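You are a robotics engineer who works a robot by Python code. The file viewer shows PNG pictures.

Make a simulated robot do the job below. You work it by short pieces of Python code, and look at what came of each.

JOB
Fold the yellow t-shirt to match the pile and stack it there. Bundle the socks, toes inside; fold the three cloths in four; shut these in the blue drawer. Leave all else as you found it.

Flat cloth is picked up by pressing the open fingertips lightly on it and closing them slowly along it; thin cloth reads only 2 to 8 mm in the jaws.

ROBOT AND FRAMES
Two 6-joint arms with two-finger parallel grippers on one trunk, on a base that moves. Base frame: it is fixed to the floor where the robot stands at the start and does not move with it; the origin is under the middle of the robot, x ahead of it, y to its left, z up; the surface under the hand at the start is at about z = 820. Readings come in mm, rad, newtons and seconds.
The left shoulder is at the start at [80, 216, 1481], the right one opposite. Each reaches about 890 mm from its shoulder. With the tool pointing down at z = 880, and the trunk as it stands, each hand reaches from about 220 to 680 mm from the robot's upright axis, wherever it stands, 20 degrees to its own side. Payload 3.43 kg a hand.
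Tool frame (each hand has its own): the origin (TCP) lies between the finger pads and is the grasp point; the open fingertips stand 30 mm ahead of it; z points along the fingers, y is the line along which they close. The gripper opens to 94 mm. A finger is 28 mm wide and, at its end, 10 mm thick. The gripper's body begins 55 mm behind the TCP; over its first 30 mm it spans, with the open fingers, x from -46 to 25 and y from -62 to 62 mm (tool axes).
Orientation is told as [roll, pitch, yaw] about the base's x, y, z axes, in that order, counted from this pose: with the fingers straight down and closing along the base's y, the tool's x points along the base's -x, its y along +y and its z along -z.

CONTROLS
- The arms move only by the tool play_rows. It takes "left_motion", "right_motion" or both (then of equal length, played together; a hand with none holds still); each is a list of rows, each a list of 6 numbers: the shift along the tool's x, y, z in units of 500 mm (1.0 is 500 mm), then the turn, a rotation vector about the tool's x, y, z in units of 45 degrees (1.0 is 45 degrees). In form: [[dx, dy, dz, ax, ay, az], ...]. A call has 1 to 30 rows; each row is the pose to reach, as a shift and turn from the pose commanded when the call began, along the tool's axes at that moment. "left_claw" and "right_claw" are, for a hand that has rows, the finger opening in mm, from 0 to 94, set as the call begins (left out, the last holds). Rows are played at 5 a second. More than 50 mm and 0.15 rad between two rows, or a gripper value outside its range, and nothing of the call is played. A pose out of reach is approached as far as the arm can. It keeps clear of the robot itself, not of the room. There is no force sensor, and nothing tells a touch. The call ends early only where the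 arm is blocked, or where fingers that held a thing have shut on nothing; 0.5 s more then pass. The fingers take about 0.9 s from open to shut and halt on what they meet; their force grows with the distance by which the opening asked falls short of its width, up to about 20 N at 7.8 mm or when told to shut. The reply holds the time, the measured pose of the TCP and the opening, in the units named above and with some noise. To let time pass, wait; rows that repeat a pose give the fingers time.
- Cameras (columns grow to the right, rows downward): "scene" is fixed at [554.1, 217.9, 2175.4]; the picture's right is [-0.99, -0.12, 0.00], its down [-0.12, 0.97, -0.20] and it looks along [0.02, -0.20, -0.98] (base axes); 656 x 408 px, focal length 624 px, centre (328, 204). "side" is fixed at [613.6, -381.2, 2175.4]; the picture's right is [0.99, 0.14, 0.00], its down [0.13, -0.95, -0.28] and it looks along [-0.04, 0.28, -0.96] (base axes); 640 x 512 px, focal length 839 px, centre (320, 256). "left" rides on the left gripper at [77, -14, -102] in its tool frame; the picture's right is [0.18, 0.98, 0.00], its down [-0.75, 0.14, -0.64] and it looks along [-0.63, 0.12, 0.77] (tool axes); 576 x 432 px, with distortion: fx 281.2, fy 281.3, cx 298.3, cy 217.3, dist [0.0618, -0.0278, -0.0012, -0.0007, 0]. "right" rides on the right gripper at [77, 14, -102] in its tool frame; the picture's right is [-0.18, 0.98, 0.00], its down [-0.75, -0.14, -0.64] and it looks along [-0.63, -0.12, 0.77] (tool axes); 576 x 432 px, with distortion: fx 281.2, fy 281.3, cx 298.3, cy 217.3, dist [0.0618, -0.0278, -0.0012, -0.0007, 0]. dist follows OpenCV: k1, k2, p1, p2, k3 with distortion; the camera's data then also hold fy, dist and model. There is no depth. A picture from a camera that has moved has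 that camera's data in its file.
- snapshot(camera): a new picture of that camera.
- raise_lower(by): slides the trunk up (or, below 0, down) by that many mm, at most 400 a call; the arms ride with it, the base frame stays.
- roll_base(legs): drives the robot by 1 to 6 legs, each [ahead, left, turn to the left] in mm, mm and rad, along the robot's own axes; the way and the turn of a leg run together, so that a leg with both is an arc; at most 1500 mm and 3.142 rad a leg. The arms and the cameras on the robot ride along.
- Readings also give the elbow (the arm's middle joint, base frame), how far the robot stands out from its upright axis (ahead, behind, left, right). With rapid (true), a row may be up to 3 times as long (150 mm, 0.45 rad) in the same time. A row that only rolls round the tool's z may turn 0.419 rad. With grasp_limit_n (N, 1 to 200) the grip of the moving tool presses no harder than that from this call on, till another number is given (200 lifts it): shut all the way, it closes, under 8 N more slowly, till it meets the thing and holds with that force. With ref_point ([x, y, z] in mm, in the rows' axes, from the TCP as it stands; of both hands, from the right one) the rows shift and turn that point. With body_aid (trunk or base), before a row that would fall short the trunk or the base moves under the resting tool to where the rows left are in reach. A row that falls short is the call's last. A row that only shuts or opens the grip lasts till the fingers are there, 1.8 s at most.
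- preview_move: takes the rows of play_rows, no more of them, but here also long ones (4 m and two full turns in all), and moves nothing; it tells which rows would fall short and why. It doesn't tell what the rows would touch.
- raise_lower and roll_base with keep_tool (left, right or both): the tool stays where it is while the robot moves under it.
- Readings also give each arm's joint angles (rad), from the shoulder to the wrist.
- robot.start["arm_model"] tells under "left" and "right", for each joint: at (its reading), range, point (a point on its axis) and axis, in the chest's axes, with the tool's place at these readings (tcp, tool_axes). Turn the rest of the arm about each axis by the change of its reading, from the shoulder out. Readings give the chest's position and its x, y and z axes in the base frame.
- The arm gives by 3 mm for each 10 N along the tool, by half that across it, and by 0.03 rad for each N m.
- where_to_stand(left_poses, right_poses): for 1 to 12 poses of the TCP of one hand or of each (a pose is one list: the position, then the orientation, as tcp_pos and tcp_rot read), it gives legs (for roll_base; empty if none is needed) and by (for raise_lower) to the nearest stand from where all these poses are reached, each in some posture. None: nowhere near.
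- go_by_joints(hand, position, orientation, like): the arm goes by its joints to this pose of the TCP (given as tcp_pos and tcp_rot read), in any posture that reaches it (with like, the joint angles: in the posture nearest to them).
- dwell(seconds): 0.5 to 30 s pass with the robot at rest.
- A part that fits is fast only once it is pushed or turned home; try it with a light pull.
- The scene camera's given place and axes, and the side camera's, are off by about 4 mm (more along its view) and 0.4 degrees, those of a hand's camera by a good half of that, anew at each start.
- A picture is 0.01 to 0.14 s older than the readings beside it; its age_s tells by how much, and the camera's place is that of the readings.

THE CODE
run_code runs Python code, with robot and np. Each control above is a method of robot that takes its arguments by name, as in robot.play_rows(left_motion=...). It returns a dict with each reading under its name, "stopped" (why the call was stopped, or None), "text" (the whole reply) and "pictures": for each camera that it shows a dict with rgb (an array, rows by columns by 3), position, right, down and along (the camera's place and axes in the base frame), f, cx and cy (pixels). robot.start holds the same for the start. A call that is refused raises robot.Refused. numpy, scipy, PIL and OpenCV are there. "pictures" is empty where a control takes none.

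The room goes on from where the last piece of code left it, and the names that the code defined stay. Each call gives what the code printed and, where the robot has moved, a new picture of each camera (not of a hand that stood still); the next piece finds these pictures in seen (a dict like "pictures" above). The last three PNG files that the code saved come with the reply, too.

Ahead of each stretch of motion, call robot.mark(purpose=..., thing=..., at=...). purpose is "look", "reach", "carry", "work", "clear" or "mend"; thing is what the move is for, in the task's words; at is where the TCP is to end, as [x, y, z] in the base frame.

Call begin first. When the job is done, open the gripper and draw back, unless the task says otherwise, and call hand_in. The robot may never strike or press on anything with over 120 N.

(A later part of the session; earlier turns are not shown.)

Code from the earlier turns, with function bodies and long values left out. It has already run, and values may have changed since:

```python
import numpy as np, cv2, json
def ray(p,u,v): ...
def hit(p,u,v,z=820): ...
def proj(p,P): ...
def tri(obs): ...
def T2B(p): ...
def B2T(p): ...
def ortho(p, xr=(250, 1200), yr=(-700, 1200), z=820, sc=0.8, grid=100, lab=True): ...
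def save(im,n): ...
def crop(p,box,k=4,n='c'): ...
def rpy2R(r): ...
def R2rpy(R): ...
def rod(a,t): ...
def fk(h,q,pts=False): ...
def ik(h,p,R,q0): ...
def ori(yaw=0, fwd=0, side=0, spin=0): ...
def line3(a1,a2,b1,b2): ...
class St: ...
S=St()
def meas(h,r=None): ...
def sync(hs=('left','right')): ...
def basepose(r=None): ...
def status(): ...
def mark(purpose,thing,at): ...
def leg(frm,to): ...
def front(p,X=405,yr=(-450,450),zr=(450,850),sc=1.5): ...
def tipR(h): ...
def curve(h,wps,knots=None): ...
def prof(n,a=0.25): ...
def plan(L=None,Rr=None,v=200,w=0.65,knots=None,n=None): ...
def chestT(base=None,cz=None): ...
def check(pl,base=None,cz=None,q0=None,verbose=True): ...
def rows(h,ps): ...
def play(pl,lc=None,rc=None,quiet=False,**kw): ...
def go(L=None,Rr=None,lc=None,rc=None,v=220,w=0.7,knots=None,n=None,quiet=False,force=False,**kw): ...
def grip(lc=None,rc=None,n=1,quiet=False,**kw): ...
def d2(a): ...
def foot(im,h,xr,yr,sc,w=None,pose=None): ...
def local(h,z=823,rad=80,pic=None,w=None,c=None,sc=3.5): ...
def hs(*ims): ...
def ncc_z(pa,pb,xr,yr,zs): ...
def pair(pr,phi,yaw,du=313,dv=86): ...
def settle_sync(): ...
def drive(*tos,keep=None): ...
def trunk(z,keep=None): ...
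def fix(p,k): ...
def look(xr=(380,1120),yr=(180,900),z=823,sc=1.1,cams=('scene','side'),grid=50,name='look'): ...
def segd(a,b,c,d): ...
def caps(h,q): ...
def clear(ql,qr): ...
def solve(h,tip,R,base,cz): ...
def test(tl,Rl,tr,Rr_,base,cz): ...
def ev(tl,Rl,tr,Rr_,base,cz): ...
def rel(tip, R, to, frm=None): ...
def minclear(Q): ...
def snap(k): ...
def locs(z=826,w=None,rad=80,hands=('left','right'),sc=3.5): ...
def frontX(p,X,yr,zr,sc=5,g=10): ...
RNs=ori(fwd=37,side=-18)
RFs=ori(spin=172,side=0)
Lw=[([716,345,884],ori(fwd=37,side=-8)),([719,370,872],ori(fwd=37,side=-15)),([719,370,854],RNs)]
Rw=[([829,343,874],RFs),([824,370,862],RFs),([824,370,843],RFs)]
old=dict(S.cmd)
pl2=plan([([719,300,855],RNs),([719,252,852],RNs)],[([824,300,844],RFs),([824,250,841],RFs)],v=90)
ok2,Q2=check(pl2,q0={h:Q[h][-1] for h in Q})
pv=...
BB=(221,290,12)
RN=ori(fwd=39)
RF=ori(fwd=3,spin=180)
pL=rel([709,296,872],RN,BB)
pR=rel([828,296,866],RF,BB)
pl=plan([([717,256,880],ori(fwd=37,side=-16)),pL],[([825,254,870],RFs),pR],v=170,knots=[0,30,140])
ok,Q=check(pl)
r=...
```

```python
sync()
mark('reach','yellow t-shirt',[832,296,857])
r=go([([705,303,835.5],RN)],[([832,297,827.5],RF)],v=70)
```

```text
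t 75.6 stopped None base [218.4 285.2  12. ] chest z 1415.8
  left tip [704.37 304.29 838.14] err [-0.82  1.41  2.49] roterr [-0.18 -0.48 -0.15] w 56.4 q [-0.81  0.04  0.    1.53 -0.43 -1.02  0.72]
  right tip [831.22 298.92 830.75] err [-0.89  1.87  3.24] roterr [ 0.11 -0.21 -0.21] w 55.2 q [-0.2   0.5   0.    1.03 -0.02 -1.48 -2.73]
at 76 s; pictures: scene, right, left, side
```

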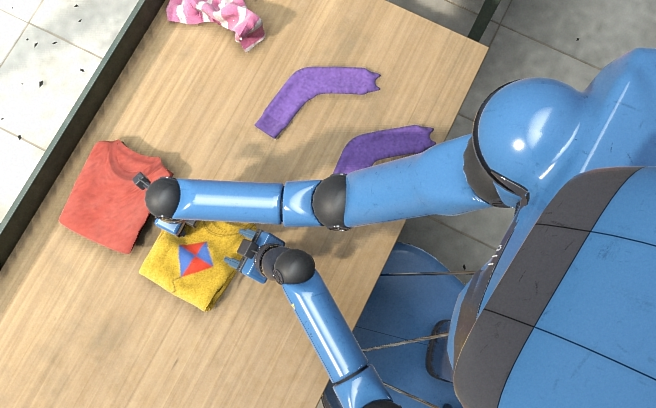

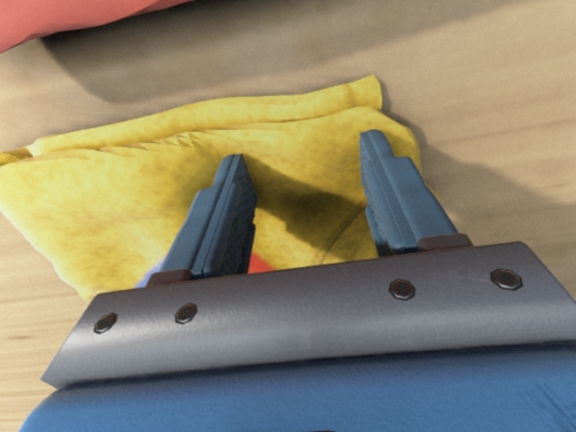

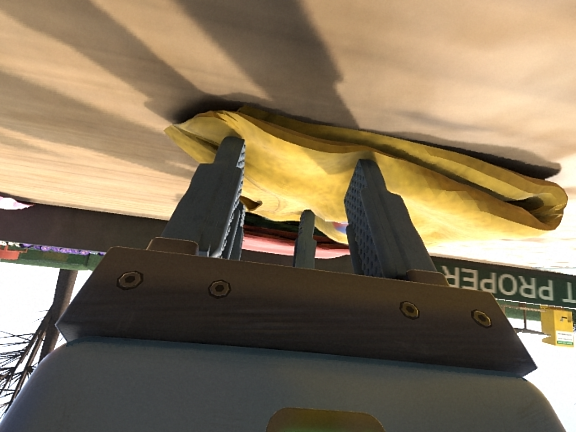

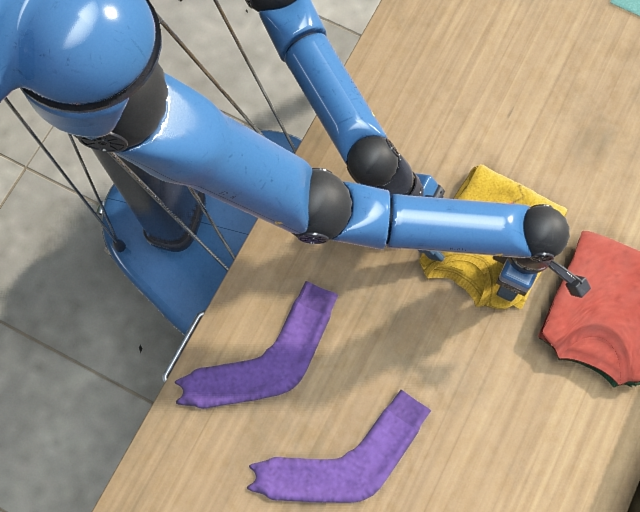

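```python
mark('work','yellow t-shirt',[832,297,857])
r=grip(0,0,n=1,grasp_limit_n=7.8)
```

```text
t 79.6 stopped None base [218.5 285.2  12. ] chest z 1415.6
  left tip [705.22 304.64 838.04] err [0.03 1.71 2.39] roterr [-0.09 -0.48 -0.08] w 14.8 q [-0.81  0.04  0.    1.53 -0.43 -1.02  0.72]
  right tip [832.02 299.86 830.55] err [-0.18  2.86  3.04] roterr [ 0.   -0.38  0.01] w 13.6 q [-0.2   0.5   0.    1.03 -0.02 -1.48 -2.73]
at 80 s; pictures: scene, right, left, side
```

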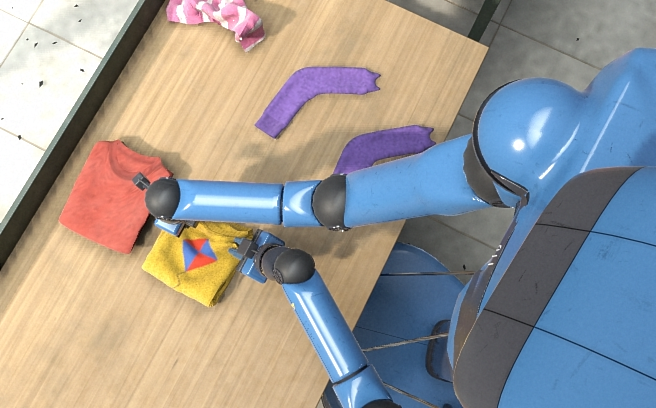

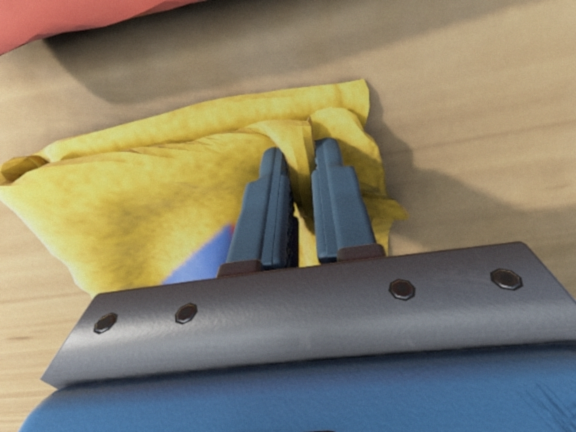

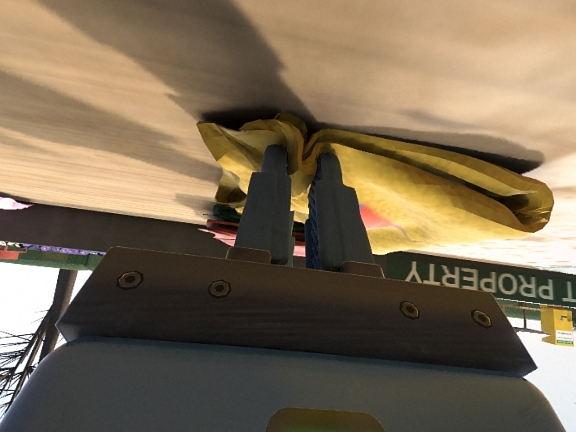

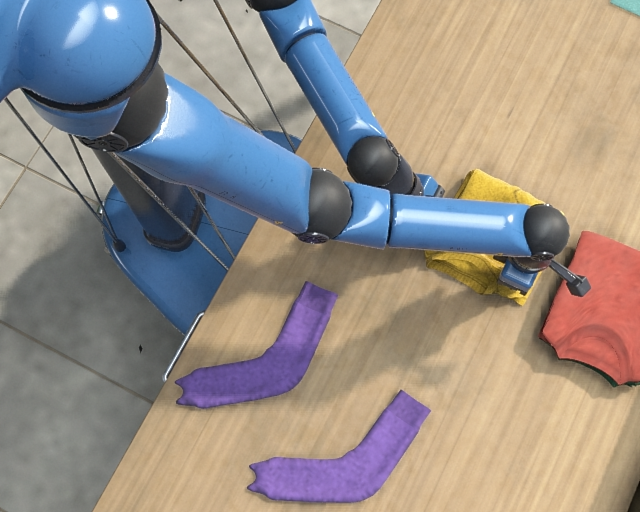

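```python
mark('carry','yellow t-shirt',[832,305,890])
r=go([([705,308,868],RN)],[([832,303,860],RF)],v=70,lc=0,rc=0,grasp_limit_n=200)
crop(snap('right'),(60,30,460,290),3,'c2')
```

```text
t 82.4 stopped None base [218.5 285.2  12.1] chest z 1415.6
  left tip [704.8  308.84 868.65] err [-0.16  0.88  0.69] roterr [ 0.    0.1  -0.12] w 10.0 q [-0.8   0.03  0.    1.64 -0.4  -1.12  0.66]
  right tip [832.19 304.39 860.04] err [0.23 1.45 0.04] roterr [-0.11  0.08  0.01] w 8.8 q [-0.21  0.5   0.    1.13 -0.02 -1.58 -2.73]
at 83 s; pictures: scene, right, left, side, c2.png
```

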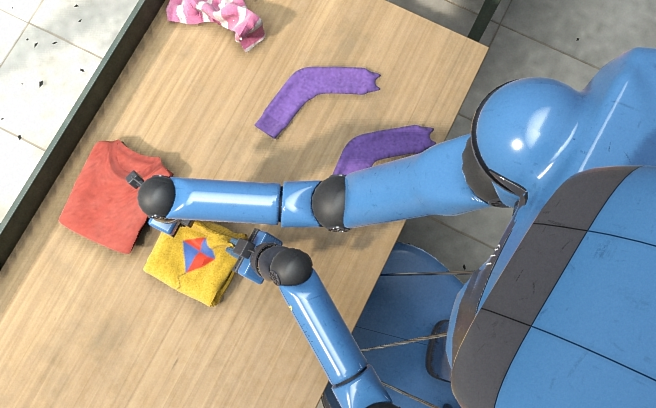

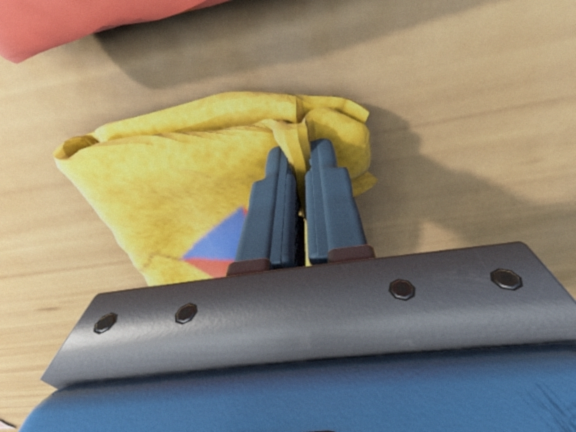

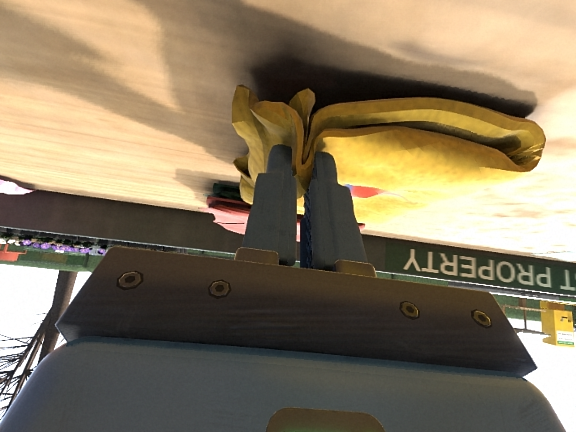

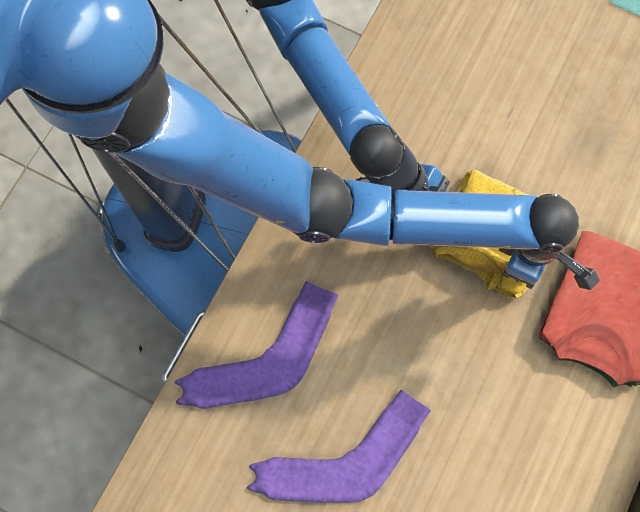

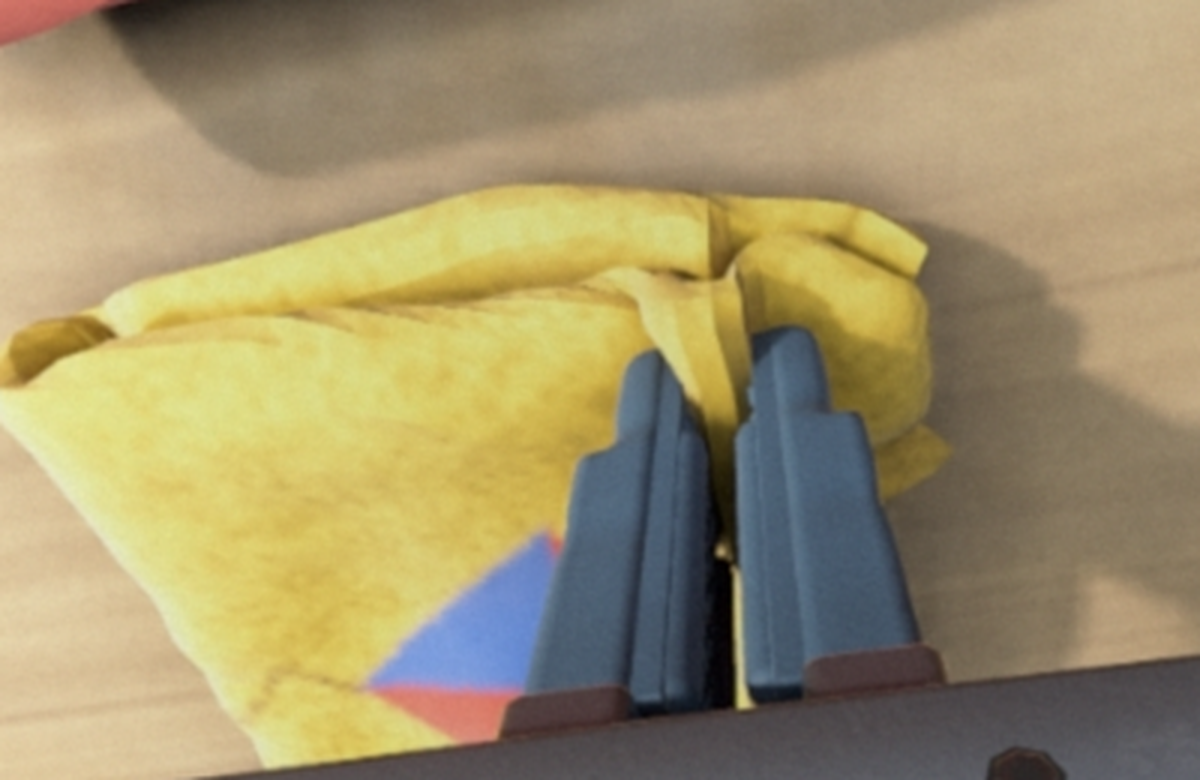

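```python
Lw=[([708,360,940],ori(fwd=39,side=-8)),([745,405,1030],ori(fwd=42,side=-17)),([835,425,1072],ori(fwd=45,side=-20)),([922,430,1080],ori(fwd=46,side=-18))]
Rw=[([835,356,933],ori(fwd=8,side=9,spin=180)),([872,401,1024],ori(fwd=18,side=18,spin=180)),([962,421,1067],ori(fwd=26,side=20,spin=180)),([1049,426,1075],ori(fwd=29,side=18,spin=180))]
pl=plan(Lw,Rw,v=170,knots=[0,90,197,298,386]); ok,Q=check(pl); print(minclear(Q))
pv=robot.preview_move(left_motion=rows('left',pl['left']),right_motion=rows('right',pl['right'])); print(pv['text'])
if ok and 'every row' in pv['text']:
    mark('carry','yellow t-shirt',pl['right'][-1][0]); r=play(pl)
```

```text
left n 15 maxerr 0.0 bad [] 
   qmin [-0.78 -0.04  0.    1.57 -0.38 -1.39  0.22] qmax [-0.27  0.5   0.    2.1   0.19 -1.12  0.64] maxstep 0.10
right n 15 maxerr 0.0 bad [] 
   qmin [-0.28  0.48  0.    0.64 -0.01 -1.66 -2.72] qmax [-0.21  1.05  0.    1.5   0.11 -1.11 -2.57] maxstep 0.17
(0, (np.float64(34.621798756936755), 'wrist', 'fore'))
every row is in reach
t 86.3 stopped None base [220.3 287.3  12.1] chest z 1415.6
  left tip [ 922.43  431.33 1080.24] err [0.39 1.4  0.18] roterr [-0.21 -0.1   0.02] w 9.6 q [-0.27  0.5   0.    1.57  0.18 -1.24  0.22]
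  right tip [1048.69  427.31 1074.85] err [-0.24  1.18 -0.15] roterr [0.13 0.05 0.28] w 8.4 q [-0.22  1.05  0.    0.65  0.06 -1.11 -2.65]
at 86 s; pictures: scene, right, left, side
```

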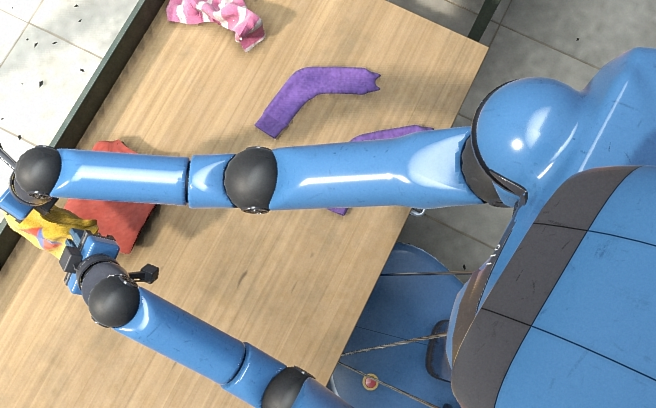

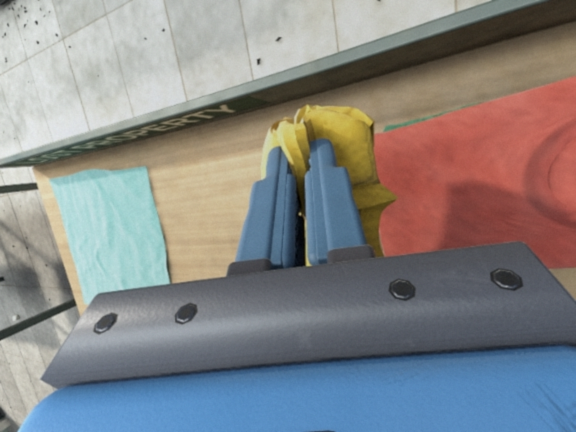

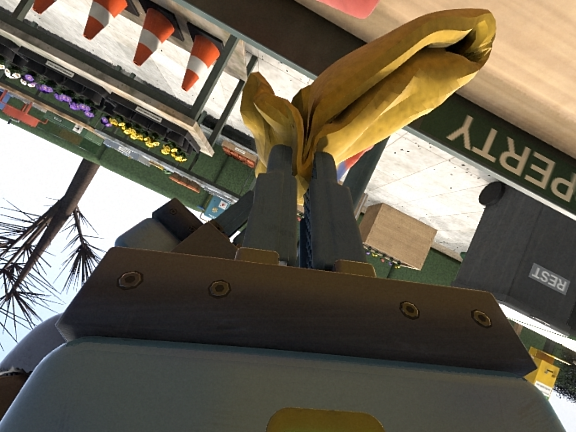

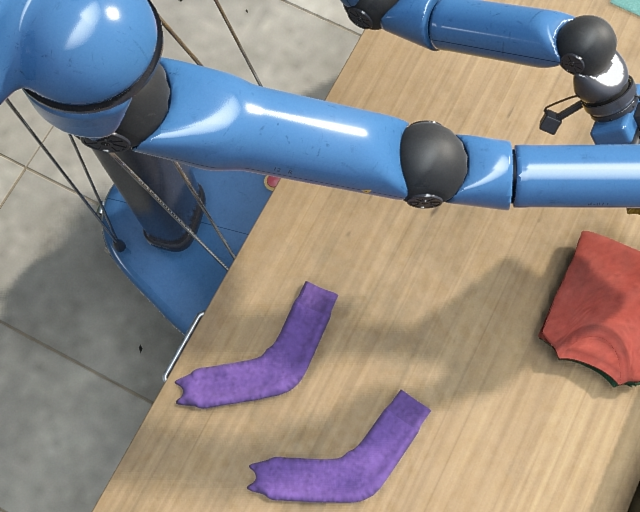

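```python
P3=dict(seen)
save(hs(frontX(seen['left'],905,(300,560),(840,1120),sc=2.5,g=20),ortho(seen['right'],(700,1180),(780,1280),821,1.4,50)),'c1')
save(ortho(fix(seen['scene'],'scene'),(850,1150),(300,560),1000,2.6,20),'c2')
def hitX(p,u,v,X):
    o,d=ray(p,u,v); o=B2T(o); d=B2T(d); return o+d*(X-o[0])/d[0]
for X in (890,905,920): print(hitX(seen['left'],492,20,X),hitX(seen['left'],480,62,X),hitX(seen['left'],252,73,X))
```

```text
[890.   479.61 984.35] [ 890.    482.54 1005.46] [ 890.    394.78 1061.23]
[905.   486.28 966.95] [905.   489.59 990.79] [ 905.    390.53 1053.73]
[920.   492.95 949.55] [920.   496.64 976.11] [ 920.    386.27 1046.24]
at 86 s; pictures: c1.png, c2.png
```

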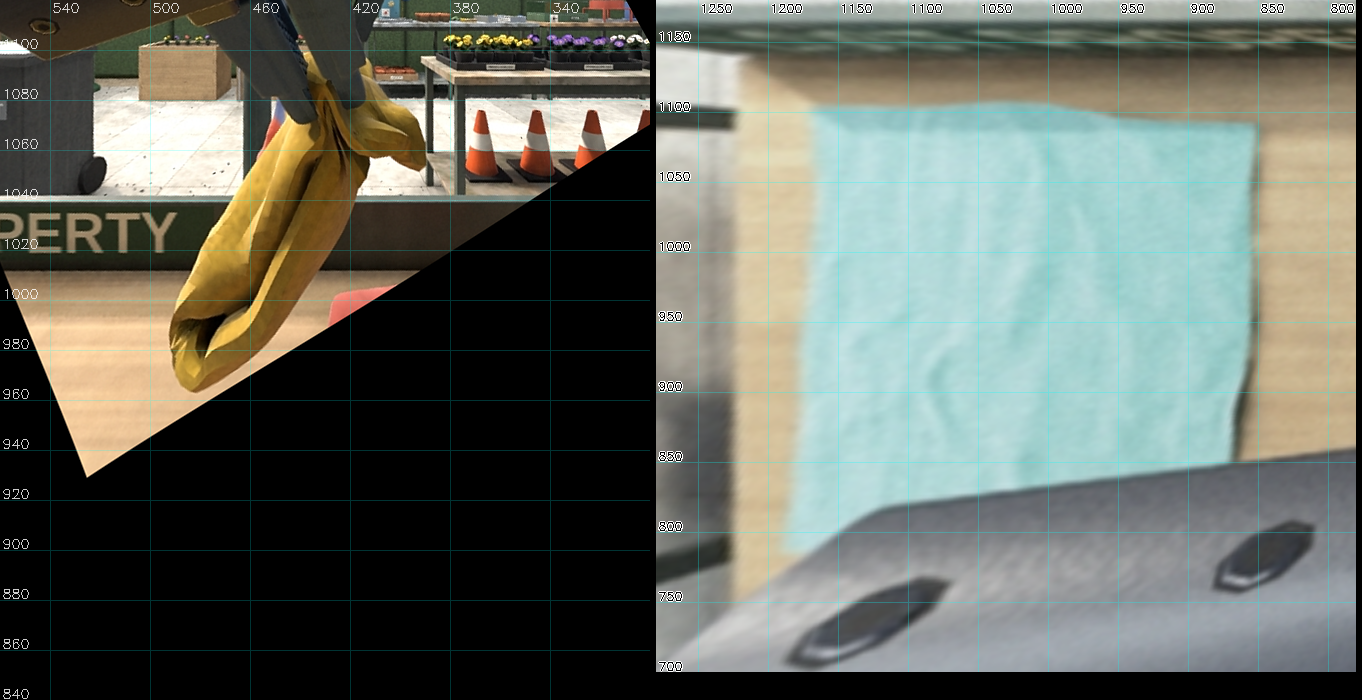

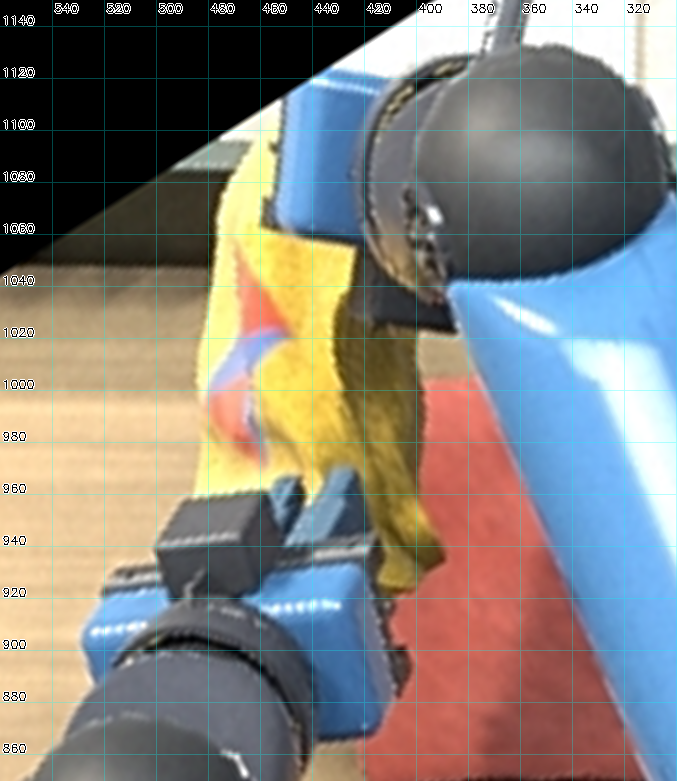

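```python
sync()
mark('carry','yellow t-shirt',[1040,302,895])
r=trunk(1345); sync()
Lw=[([917,385,990],ori(fwd=46,side=-16,yaw=2)),([915,362,958],ori(fwd=47,side=-13,yaw=3)),([921,322,915],ori(fwd=48,side=-7,yaw=4)),([926,297,882],ori(fwd=49,side=-2,yaw=4))]
Rw=[([1044,386,986],ori(fwd=29,side=15,spin=180,yaw=2)),([1042,366,954],ori(fwd=29,side=11,spin=180,yaw=3)),([1048,328,911],ori(fwd=28,side=6,spin=180,yaw=4)),([1053,303,878],ori(fwd=28,side=2,spin=180,yaw=4))]
pl=plan(Lw,Rw,v=110,knots=[0,50,90,150,192]); ok,Q=check(pl); print(minclear(Q))
pv=robot.preview_move(left_motion=rows('left',pl['left']),right_motion=rows('right',pl['right'])); print(pv['text'])
if ok and 'every row' in pv['text']:
    r=play(pl); look(xr=(850,1150),yr=(180,480),sc=2.5,z=862)
```

```text
t 88.0 stopped None base [220.4 287.2  12.1] chest z 1344.8
  left tip [ 922.4   431.11 1010.54] err [ 0.49  0.19 -0.35] roterr [-0.01  0.03  0.  ] w 9.6 q [-0.28  0.5   0.    1.57  0.18 -1.24  0.22]
  right tip [1049.24  428.11 1004.63] err [ 0.49  0.19 -0.41] roterr [-0.01  0.03  0.  ] w 8.4 q [-0.22  1.05  0.    0.64  0.05 -1.11 -2.63]
left n 11 maxerr 0.0 bad [] 
   qmin [-0.64  0.46  0.    1.05 -0.46 -1.24  0.24] qmax [-0.3   0.56  0.    1.58  0.16 -0.87  0.67] maxstep 0.09
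right n 11 maxerr 0.0 bad [] 
   qmin [-0.21  0.91  0.    0.35 -0.11 -1.19 -2.85] qmax [-0.1   1.02  0.    0.81  0.05 -0.89 -2.65] maxstep 0.10
(8, (np.float64(19.172474258032153), 'wrist', 'fore'))
every row is in reach
t 91.0 stopped None base [220.3 287.3  12.1] chest z 1344.9
  left tip [925.14 297.54 881.2 ] err [-0.83  0.67 -0.77] roterr [-0.12  0.07 -0.24] w 9.6 q [-0.63  0.57  0.    1.04 -0.45 -0.86  0.67]
  right tip [1053.27  302.72  878.88] err [ 0.18 -0.32  0.83] roterr [-0.07 -0.21  0.3 ] w 8.0 q [-0.1   1.04  0.    0.29 -0.11 -0.85 -2.85]
at 92 s; pictures: scene, right, left, side, look.png
```

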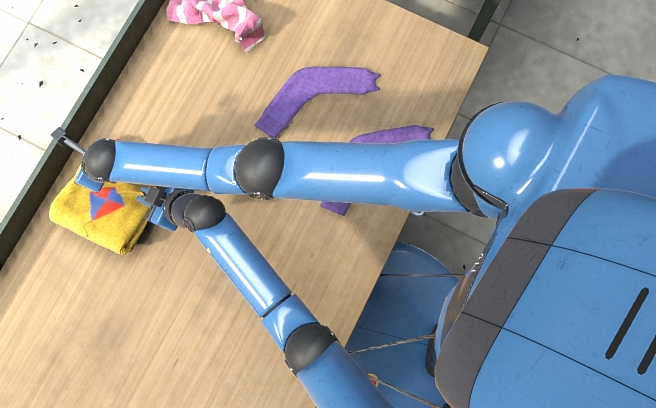

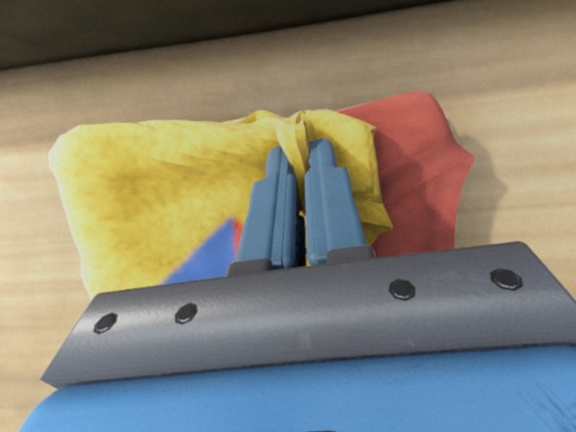

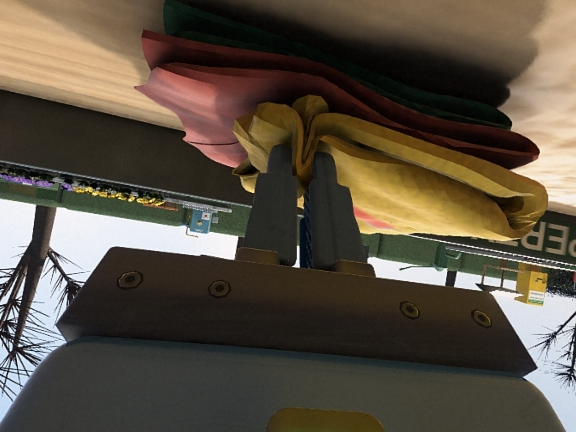

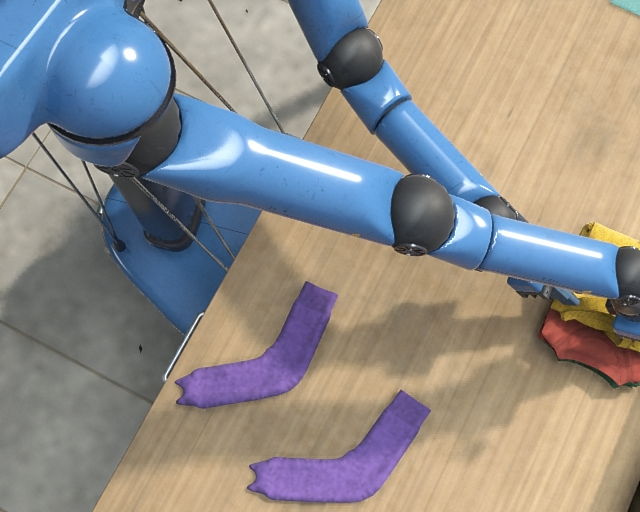

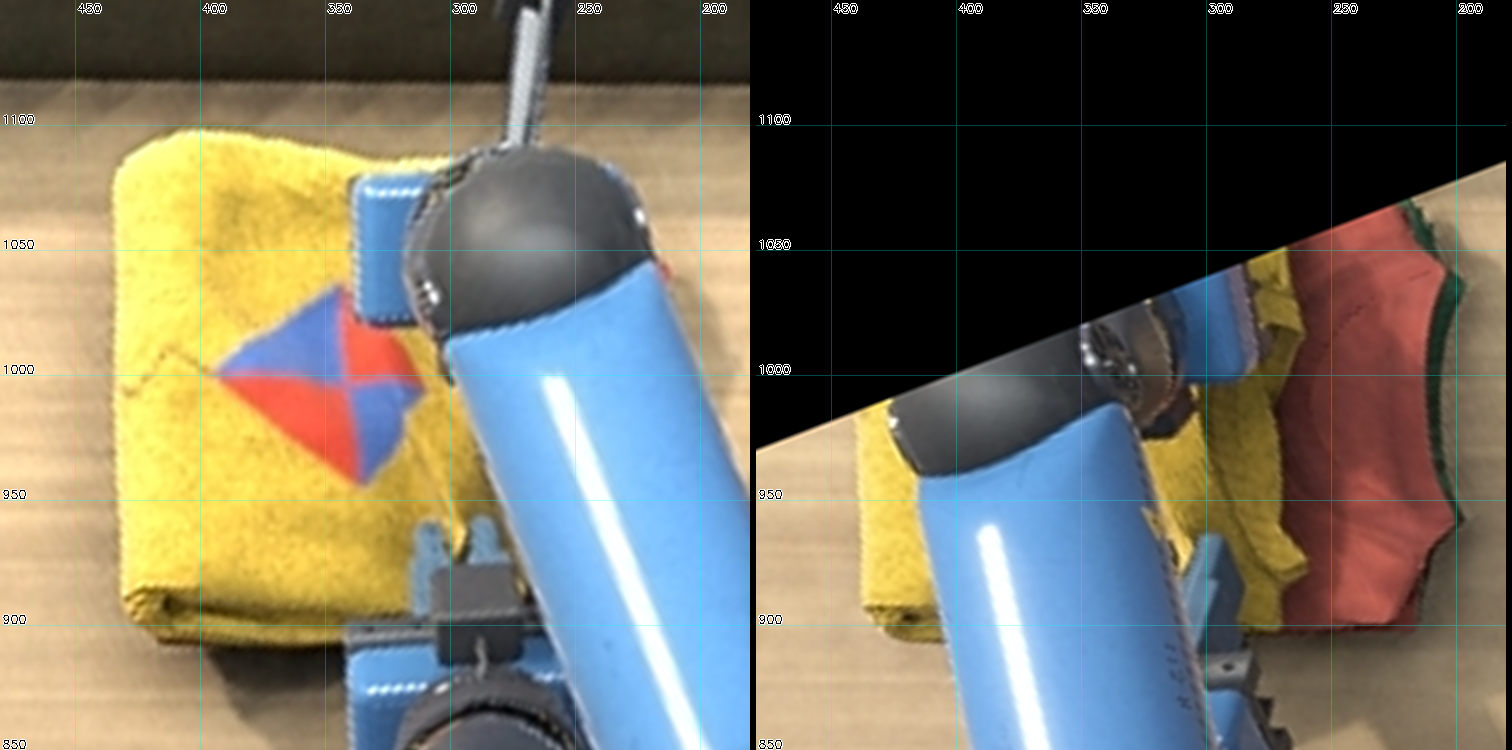

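```python
tl,Rl=tipR('left'); tr,Rr_=tipR('right')
mark('carry','yellow t-shirt',[1040,302,890])
r=trunk(1329.5); print(tipR('left')[0],tipR('right')[0])
```

```text
t 93.0 stopped None base [220.3 287.3  12.1] chest z 1329.8
  left tip [924.93 297.76 867.69] err [-0.55 -0.04  0.43] roterr [-0.   -0.04  0.  ] w 9.6 q [-0.63  0.57  0.    1.05 -0.45 -0.87  0.67]
  right tip [1053.51  302.52  864.91] err [-0.55 -0.04  0.52] roterr [-0.   -0.04  0.  ] w 8.0 q [-0.1   1.06  0.    0.27 -0.11 -0.84 -2.84]
[925.47 297.81 867.24] [1054.04  302.56  864.38]
at 93 s; pictures: scene, right, left, side
```

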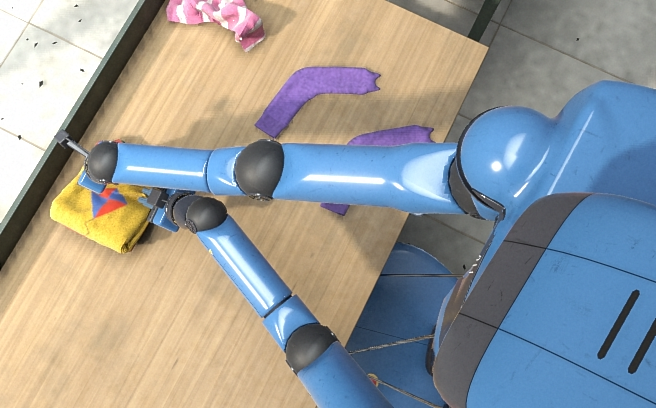

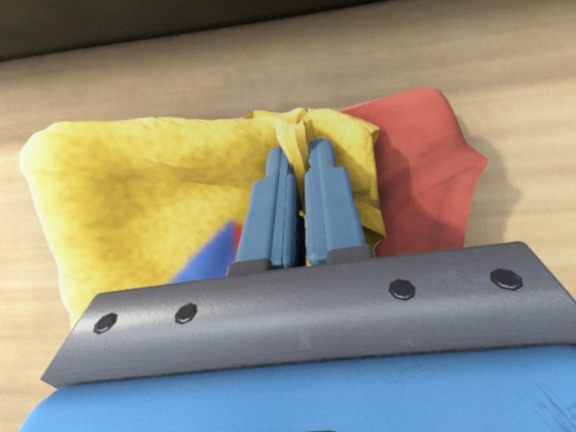

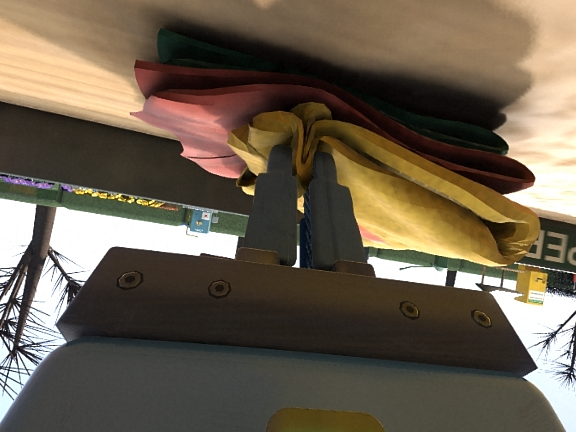

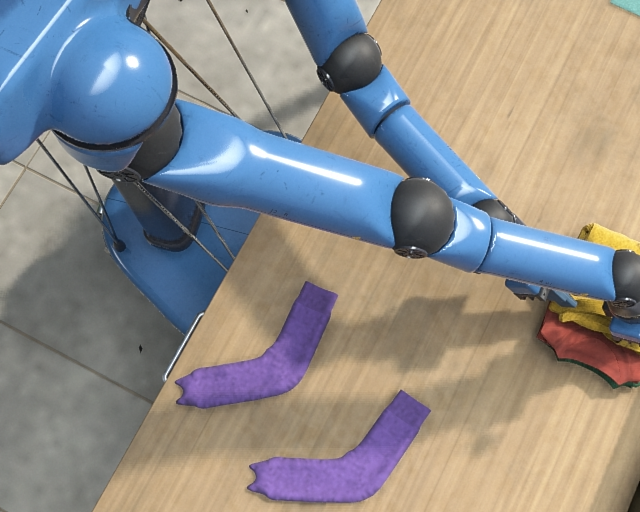

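```python
def shiftopen(dl,dr,lc,rc,n=2,hold=1):
    pl={}
    for h,d in (('left',dl),('right',dr)):
        if d is None: continue
        p,R=S.cmd[h]; pl[h]=[(p,R)]*hold+[(p+np.array(d,float)*(i+1)/n,R) for i in range(n)]
    return play(pl,lc,rc)
mark('clear','yellow t-shirt',[1040,280,888])
r=shiftopen([0.8,-12,-2],[0.3,-12,-2],34,33)
```

```text
t 94.7 stopped None base [220.3 287.3  12.1] chest z 1329.8
  left tip [925.45 286.4  864.29] err [-0.83  0.48 -0.97] roterr [ 0.07 -0.03  0.2 ] w 33.6 q [-0.65  0.59  0.    1.   -0.48 -0.85  0.71]
  right tip [1053.05  290.81  862.31] err [-1.31  0.25 -0.08] roterr [-0.   -0.04  0.  ] w 33.2 q [-0.08  0.98  0.    0.42 -0.09 -0.91 -2.88]
at 95 s; pictures: scene, right, left, side
```

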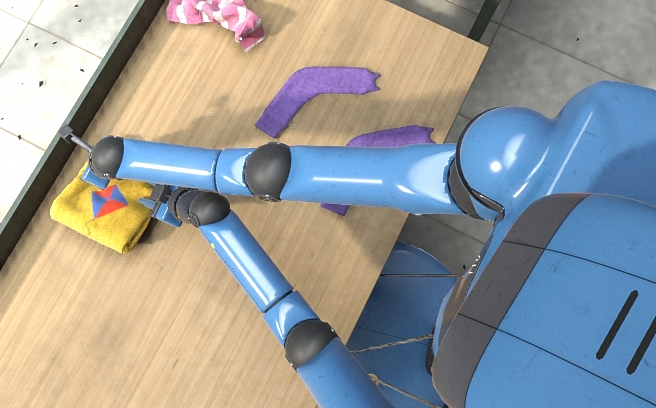

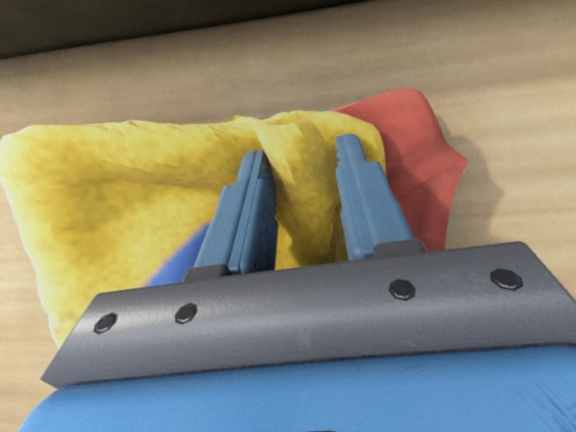

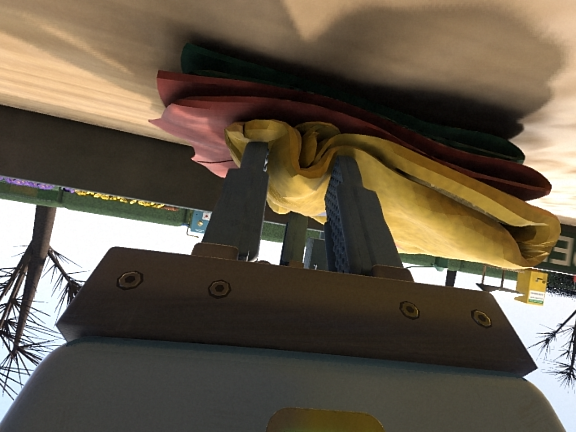

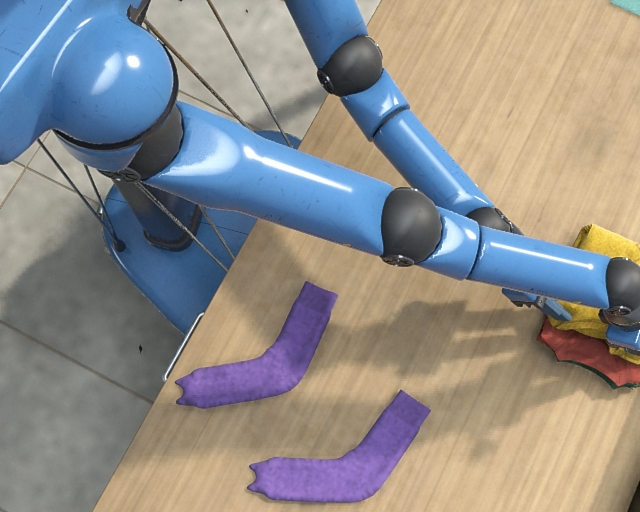

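```python
save(frontX(snap('left'),905,(190,450),(810,910),sc=5.5),'c1'); crop(snap('right'),(130,60,490,280),4,'c2'); look(xr=(850,1150),yr=(180,480),sc=2.5,z=862)
```

```text
at 99 s; pictures: c1.png, c2.png, look.png
```

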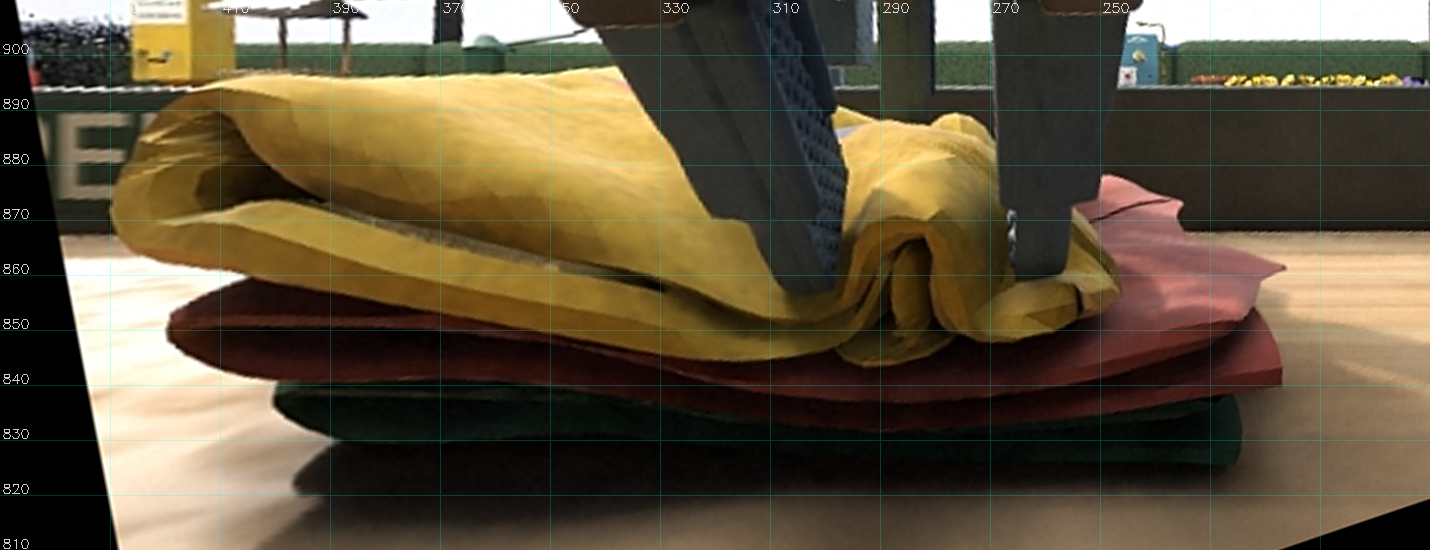

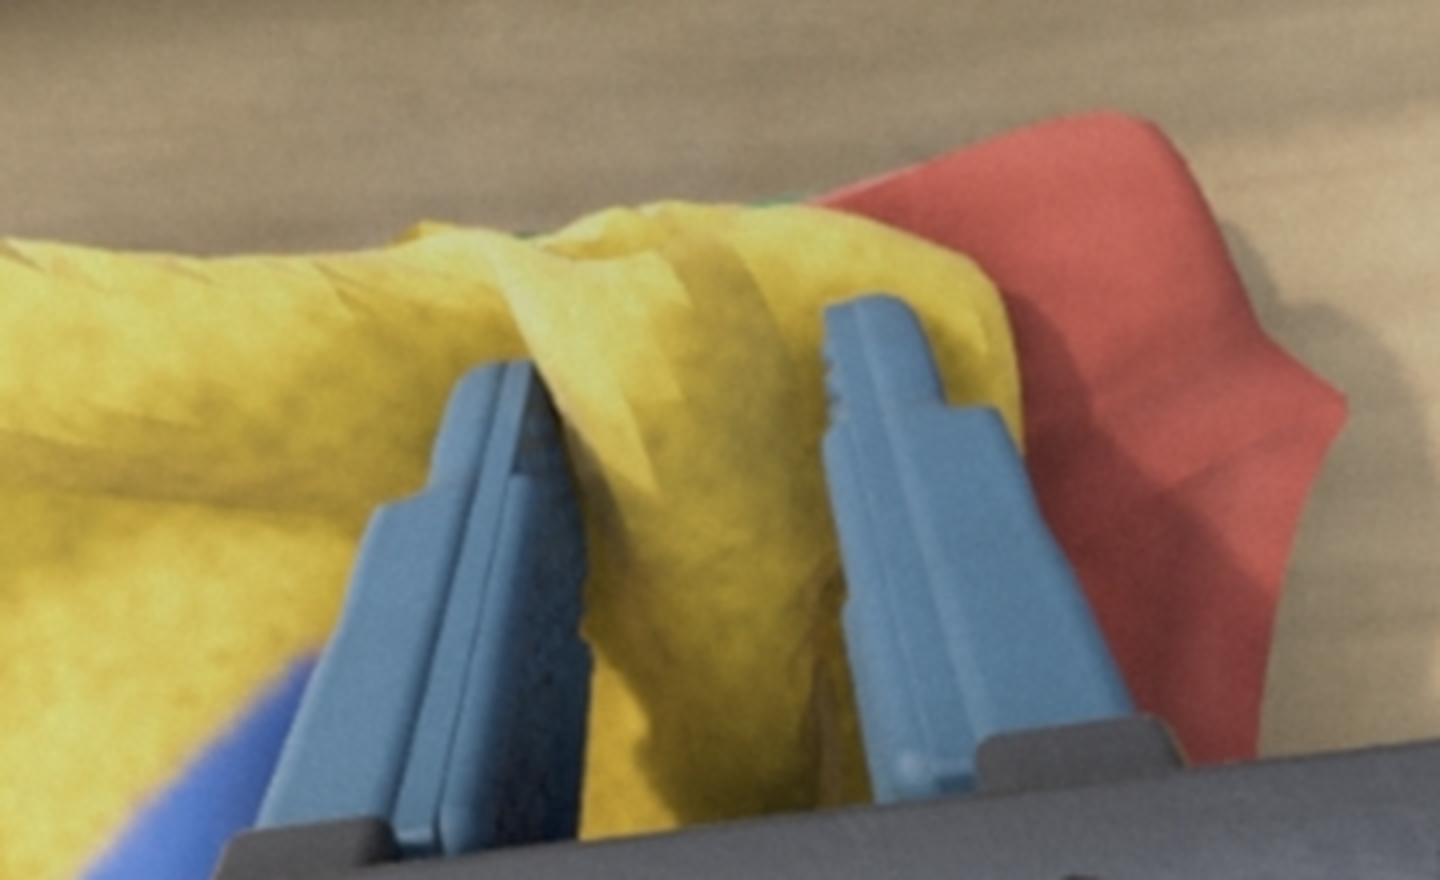

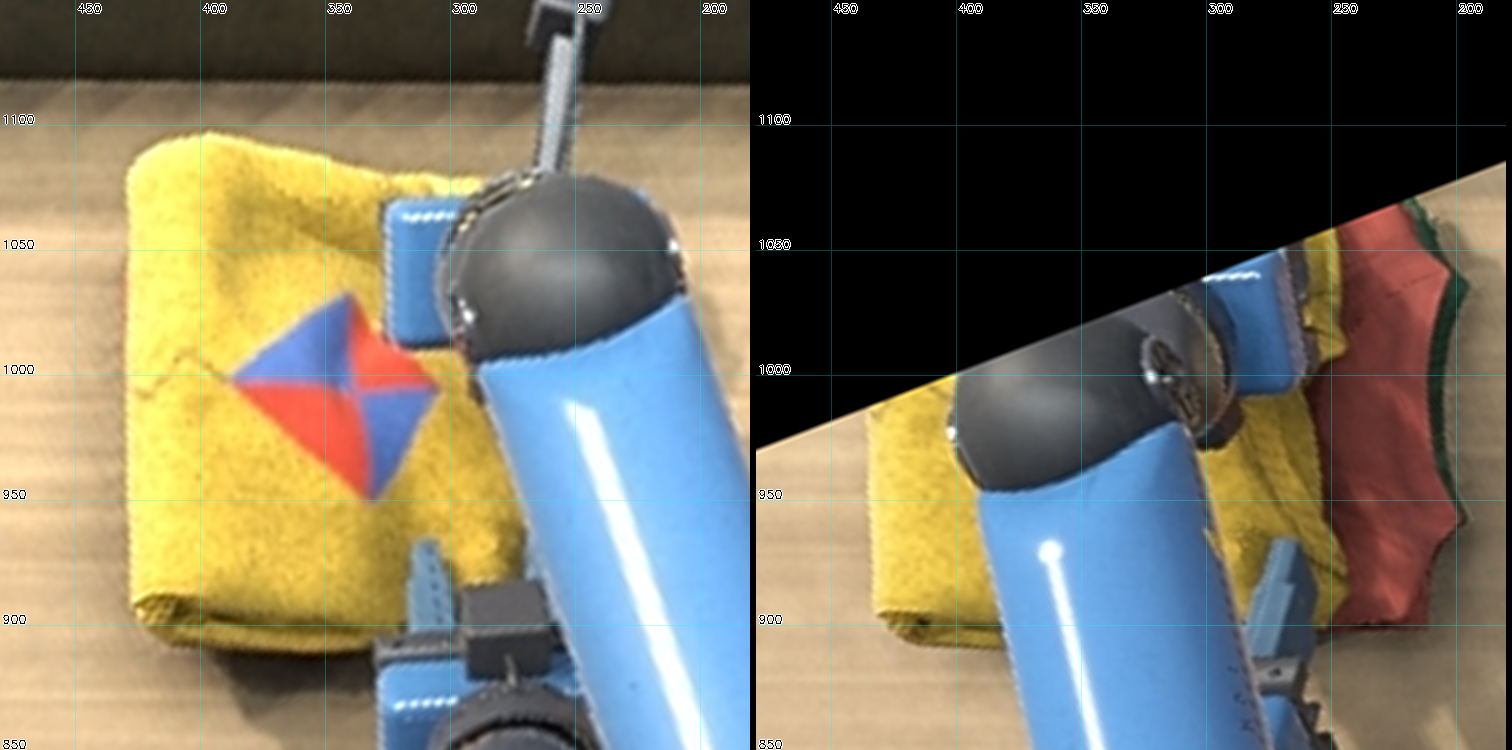

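```python
def corner(h,tip,R,w,which):
    # lowest corner of the finger on the +Y' (which=1) or -Y' (which=-1) side
    sy=np.sign(R[1,1])*which
    c=[tip+R@np.array([a,sy*(w/2+5),0]) for a in (-14,14)]
    return min(c,key=lambda q:q[2])
def place(R,w,which,target):
    return np.array(target)-corner(None,np.zeros(3),R,w,which)
for h in ('left','right'):
    t,R=tipR(h); print(h,corner(h,t,R,34,1),corner(h,t,R,34,-1))
inL=corner('left',*tipR('left'),34,1)+[0,0,-2]; inR=corner('right',*tipR('right'),34,1)+[0,0,-2]
RL=ori(fwd=51,side=7,yaw=2); RR=ori(fwd=29,side=7,spin=176,yaw=2)
tL=place(RL,34,1,inL); tR=place(RR,34,1,inR)
print(corner(0,tL,RL,34,-1),corner(0,tR,RR,34,-1))
pl=plan([(tL,RL)],[(tR,RR)],v=60,w=0.3); ok,Q=check(pl); print(minclear(Q))
RL2=ori(fwd=51,side=4.5,yaw=2); RR2=ori(fwd=29,side=4.5,spin=176,yaw=2)
tL2=place(RL2,66,1,inL); tR2=place(RR2,66,1,inR); print(test(tL2,RL2,tR2,RR2,basepose(),1329.8))
pv=robot.preview_move(left_motion=rows('left',pl['left']+[(tL2-30*RL2[:,2],RL2)]),right_motion=rows('right',pl['right']+[(tR2-30*RR2[:,2],RR2)])); print(pv['text'])
```

```text
left [915.71 306.76 853.86] [918.59 262.88 855.47]
right [1040.38  311.79  856.52] [1043.68  267.95  854.97]
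[917.24 263.11 846.5 ] [1039.21  268.34  847.7 ]
left n 4 maxerr 0.0 bad [] 
   qmin [-0.69  0.59  0.    0.94 -0.64 -0.86  0.7 ] qmax [-0.66  0.6   0.    1.   -0.51 -0.86  0.71] maxstep 0.05
right n 4 maxerr 0.0 bad [] 
   qmin [-0.08  0.9   0.    0.47 -0.07 -0.94 -2.86] qmax [-0.06  0.95  0.    0.56 -0.01 -0.93 -2.8 ] maxstep 0.03
(3, (np.float64(15.747287935170775), 'wrist', 'fore'))
eL 0 eR 0 clr 10 wrist/fore elb 0.91 0.59 j5 -0.84 -0.97 j6 0.75 -2.81
every row is in reach
at 102 s; pictures: scene, side
```

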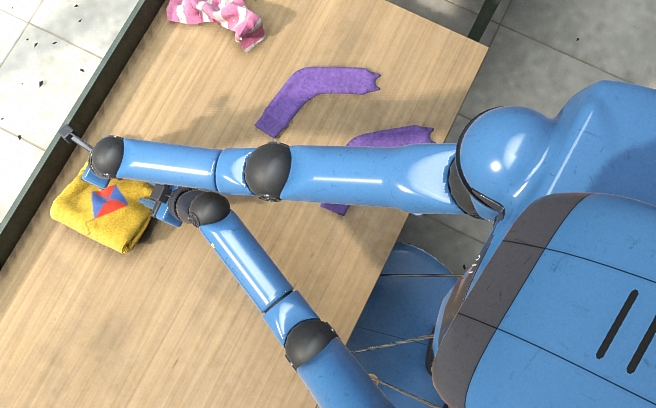

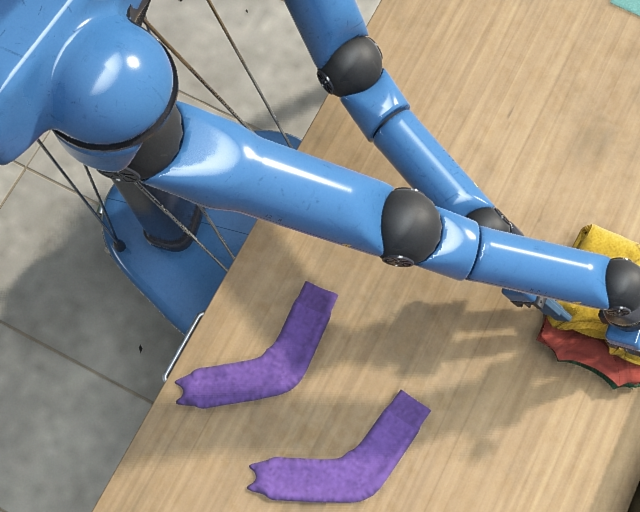

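```python
mark('work','yellow t-shirt',pl['right'][-1][0]); r=play(pl)
save(frontX(snap('left'),905,(190,450),(810,910),sc=5.5),'c1')
```

```text
t 103.2 stopped None base [220.4 287.2  12. ] chest z 1329.8
  left tip [923.79 284.01 859.84] err [-1.58 -0.09 -0.22] roterr [ 0.29 -0.15  0.21] w 33.6 q [-0.69  0.61  0.    0.93 -0.65 -0.85  0.72]
  right tip [1051.5   288.58  858.13] err [-0.52 -0.1   0.45] roterr [-0.14  0.07  0.16] w 33.2 q [-0.06  0.92  0.    0.52 -0.01 -0.92 -2.8 ]
at 103 s; pictures: scene, right, left, side, c1.png
```

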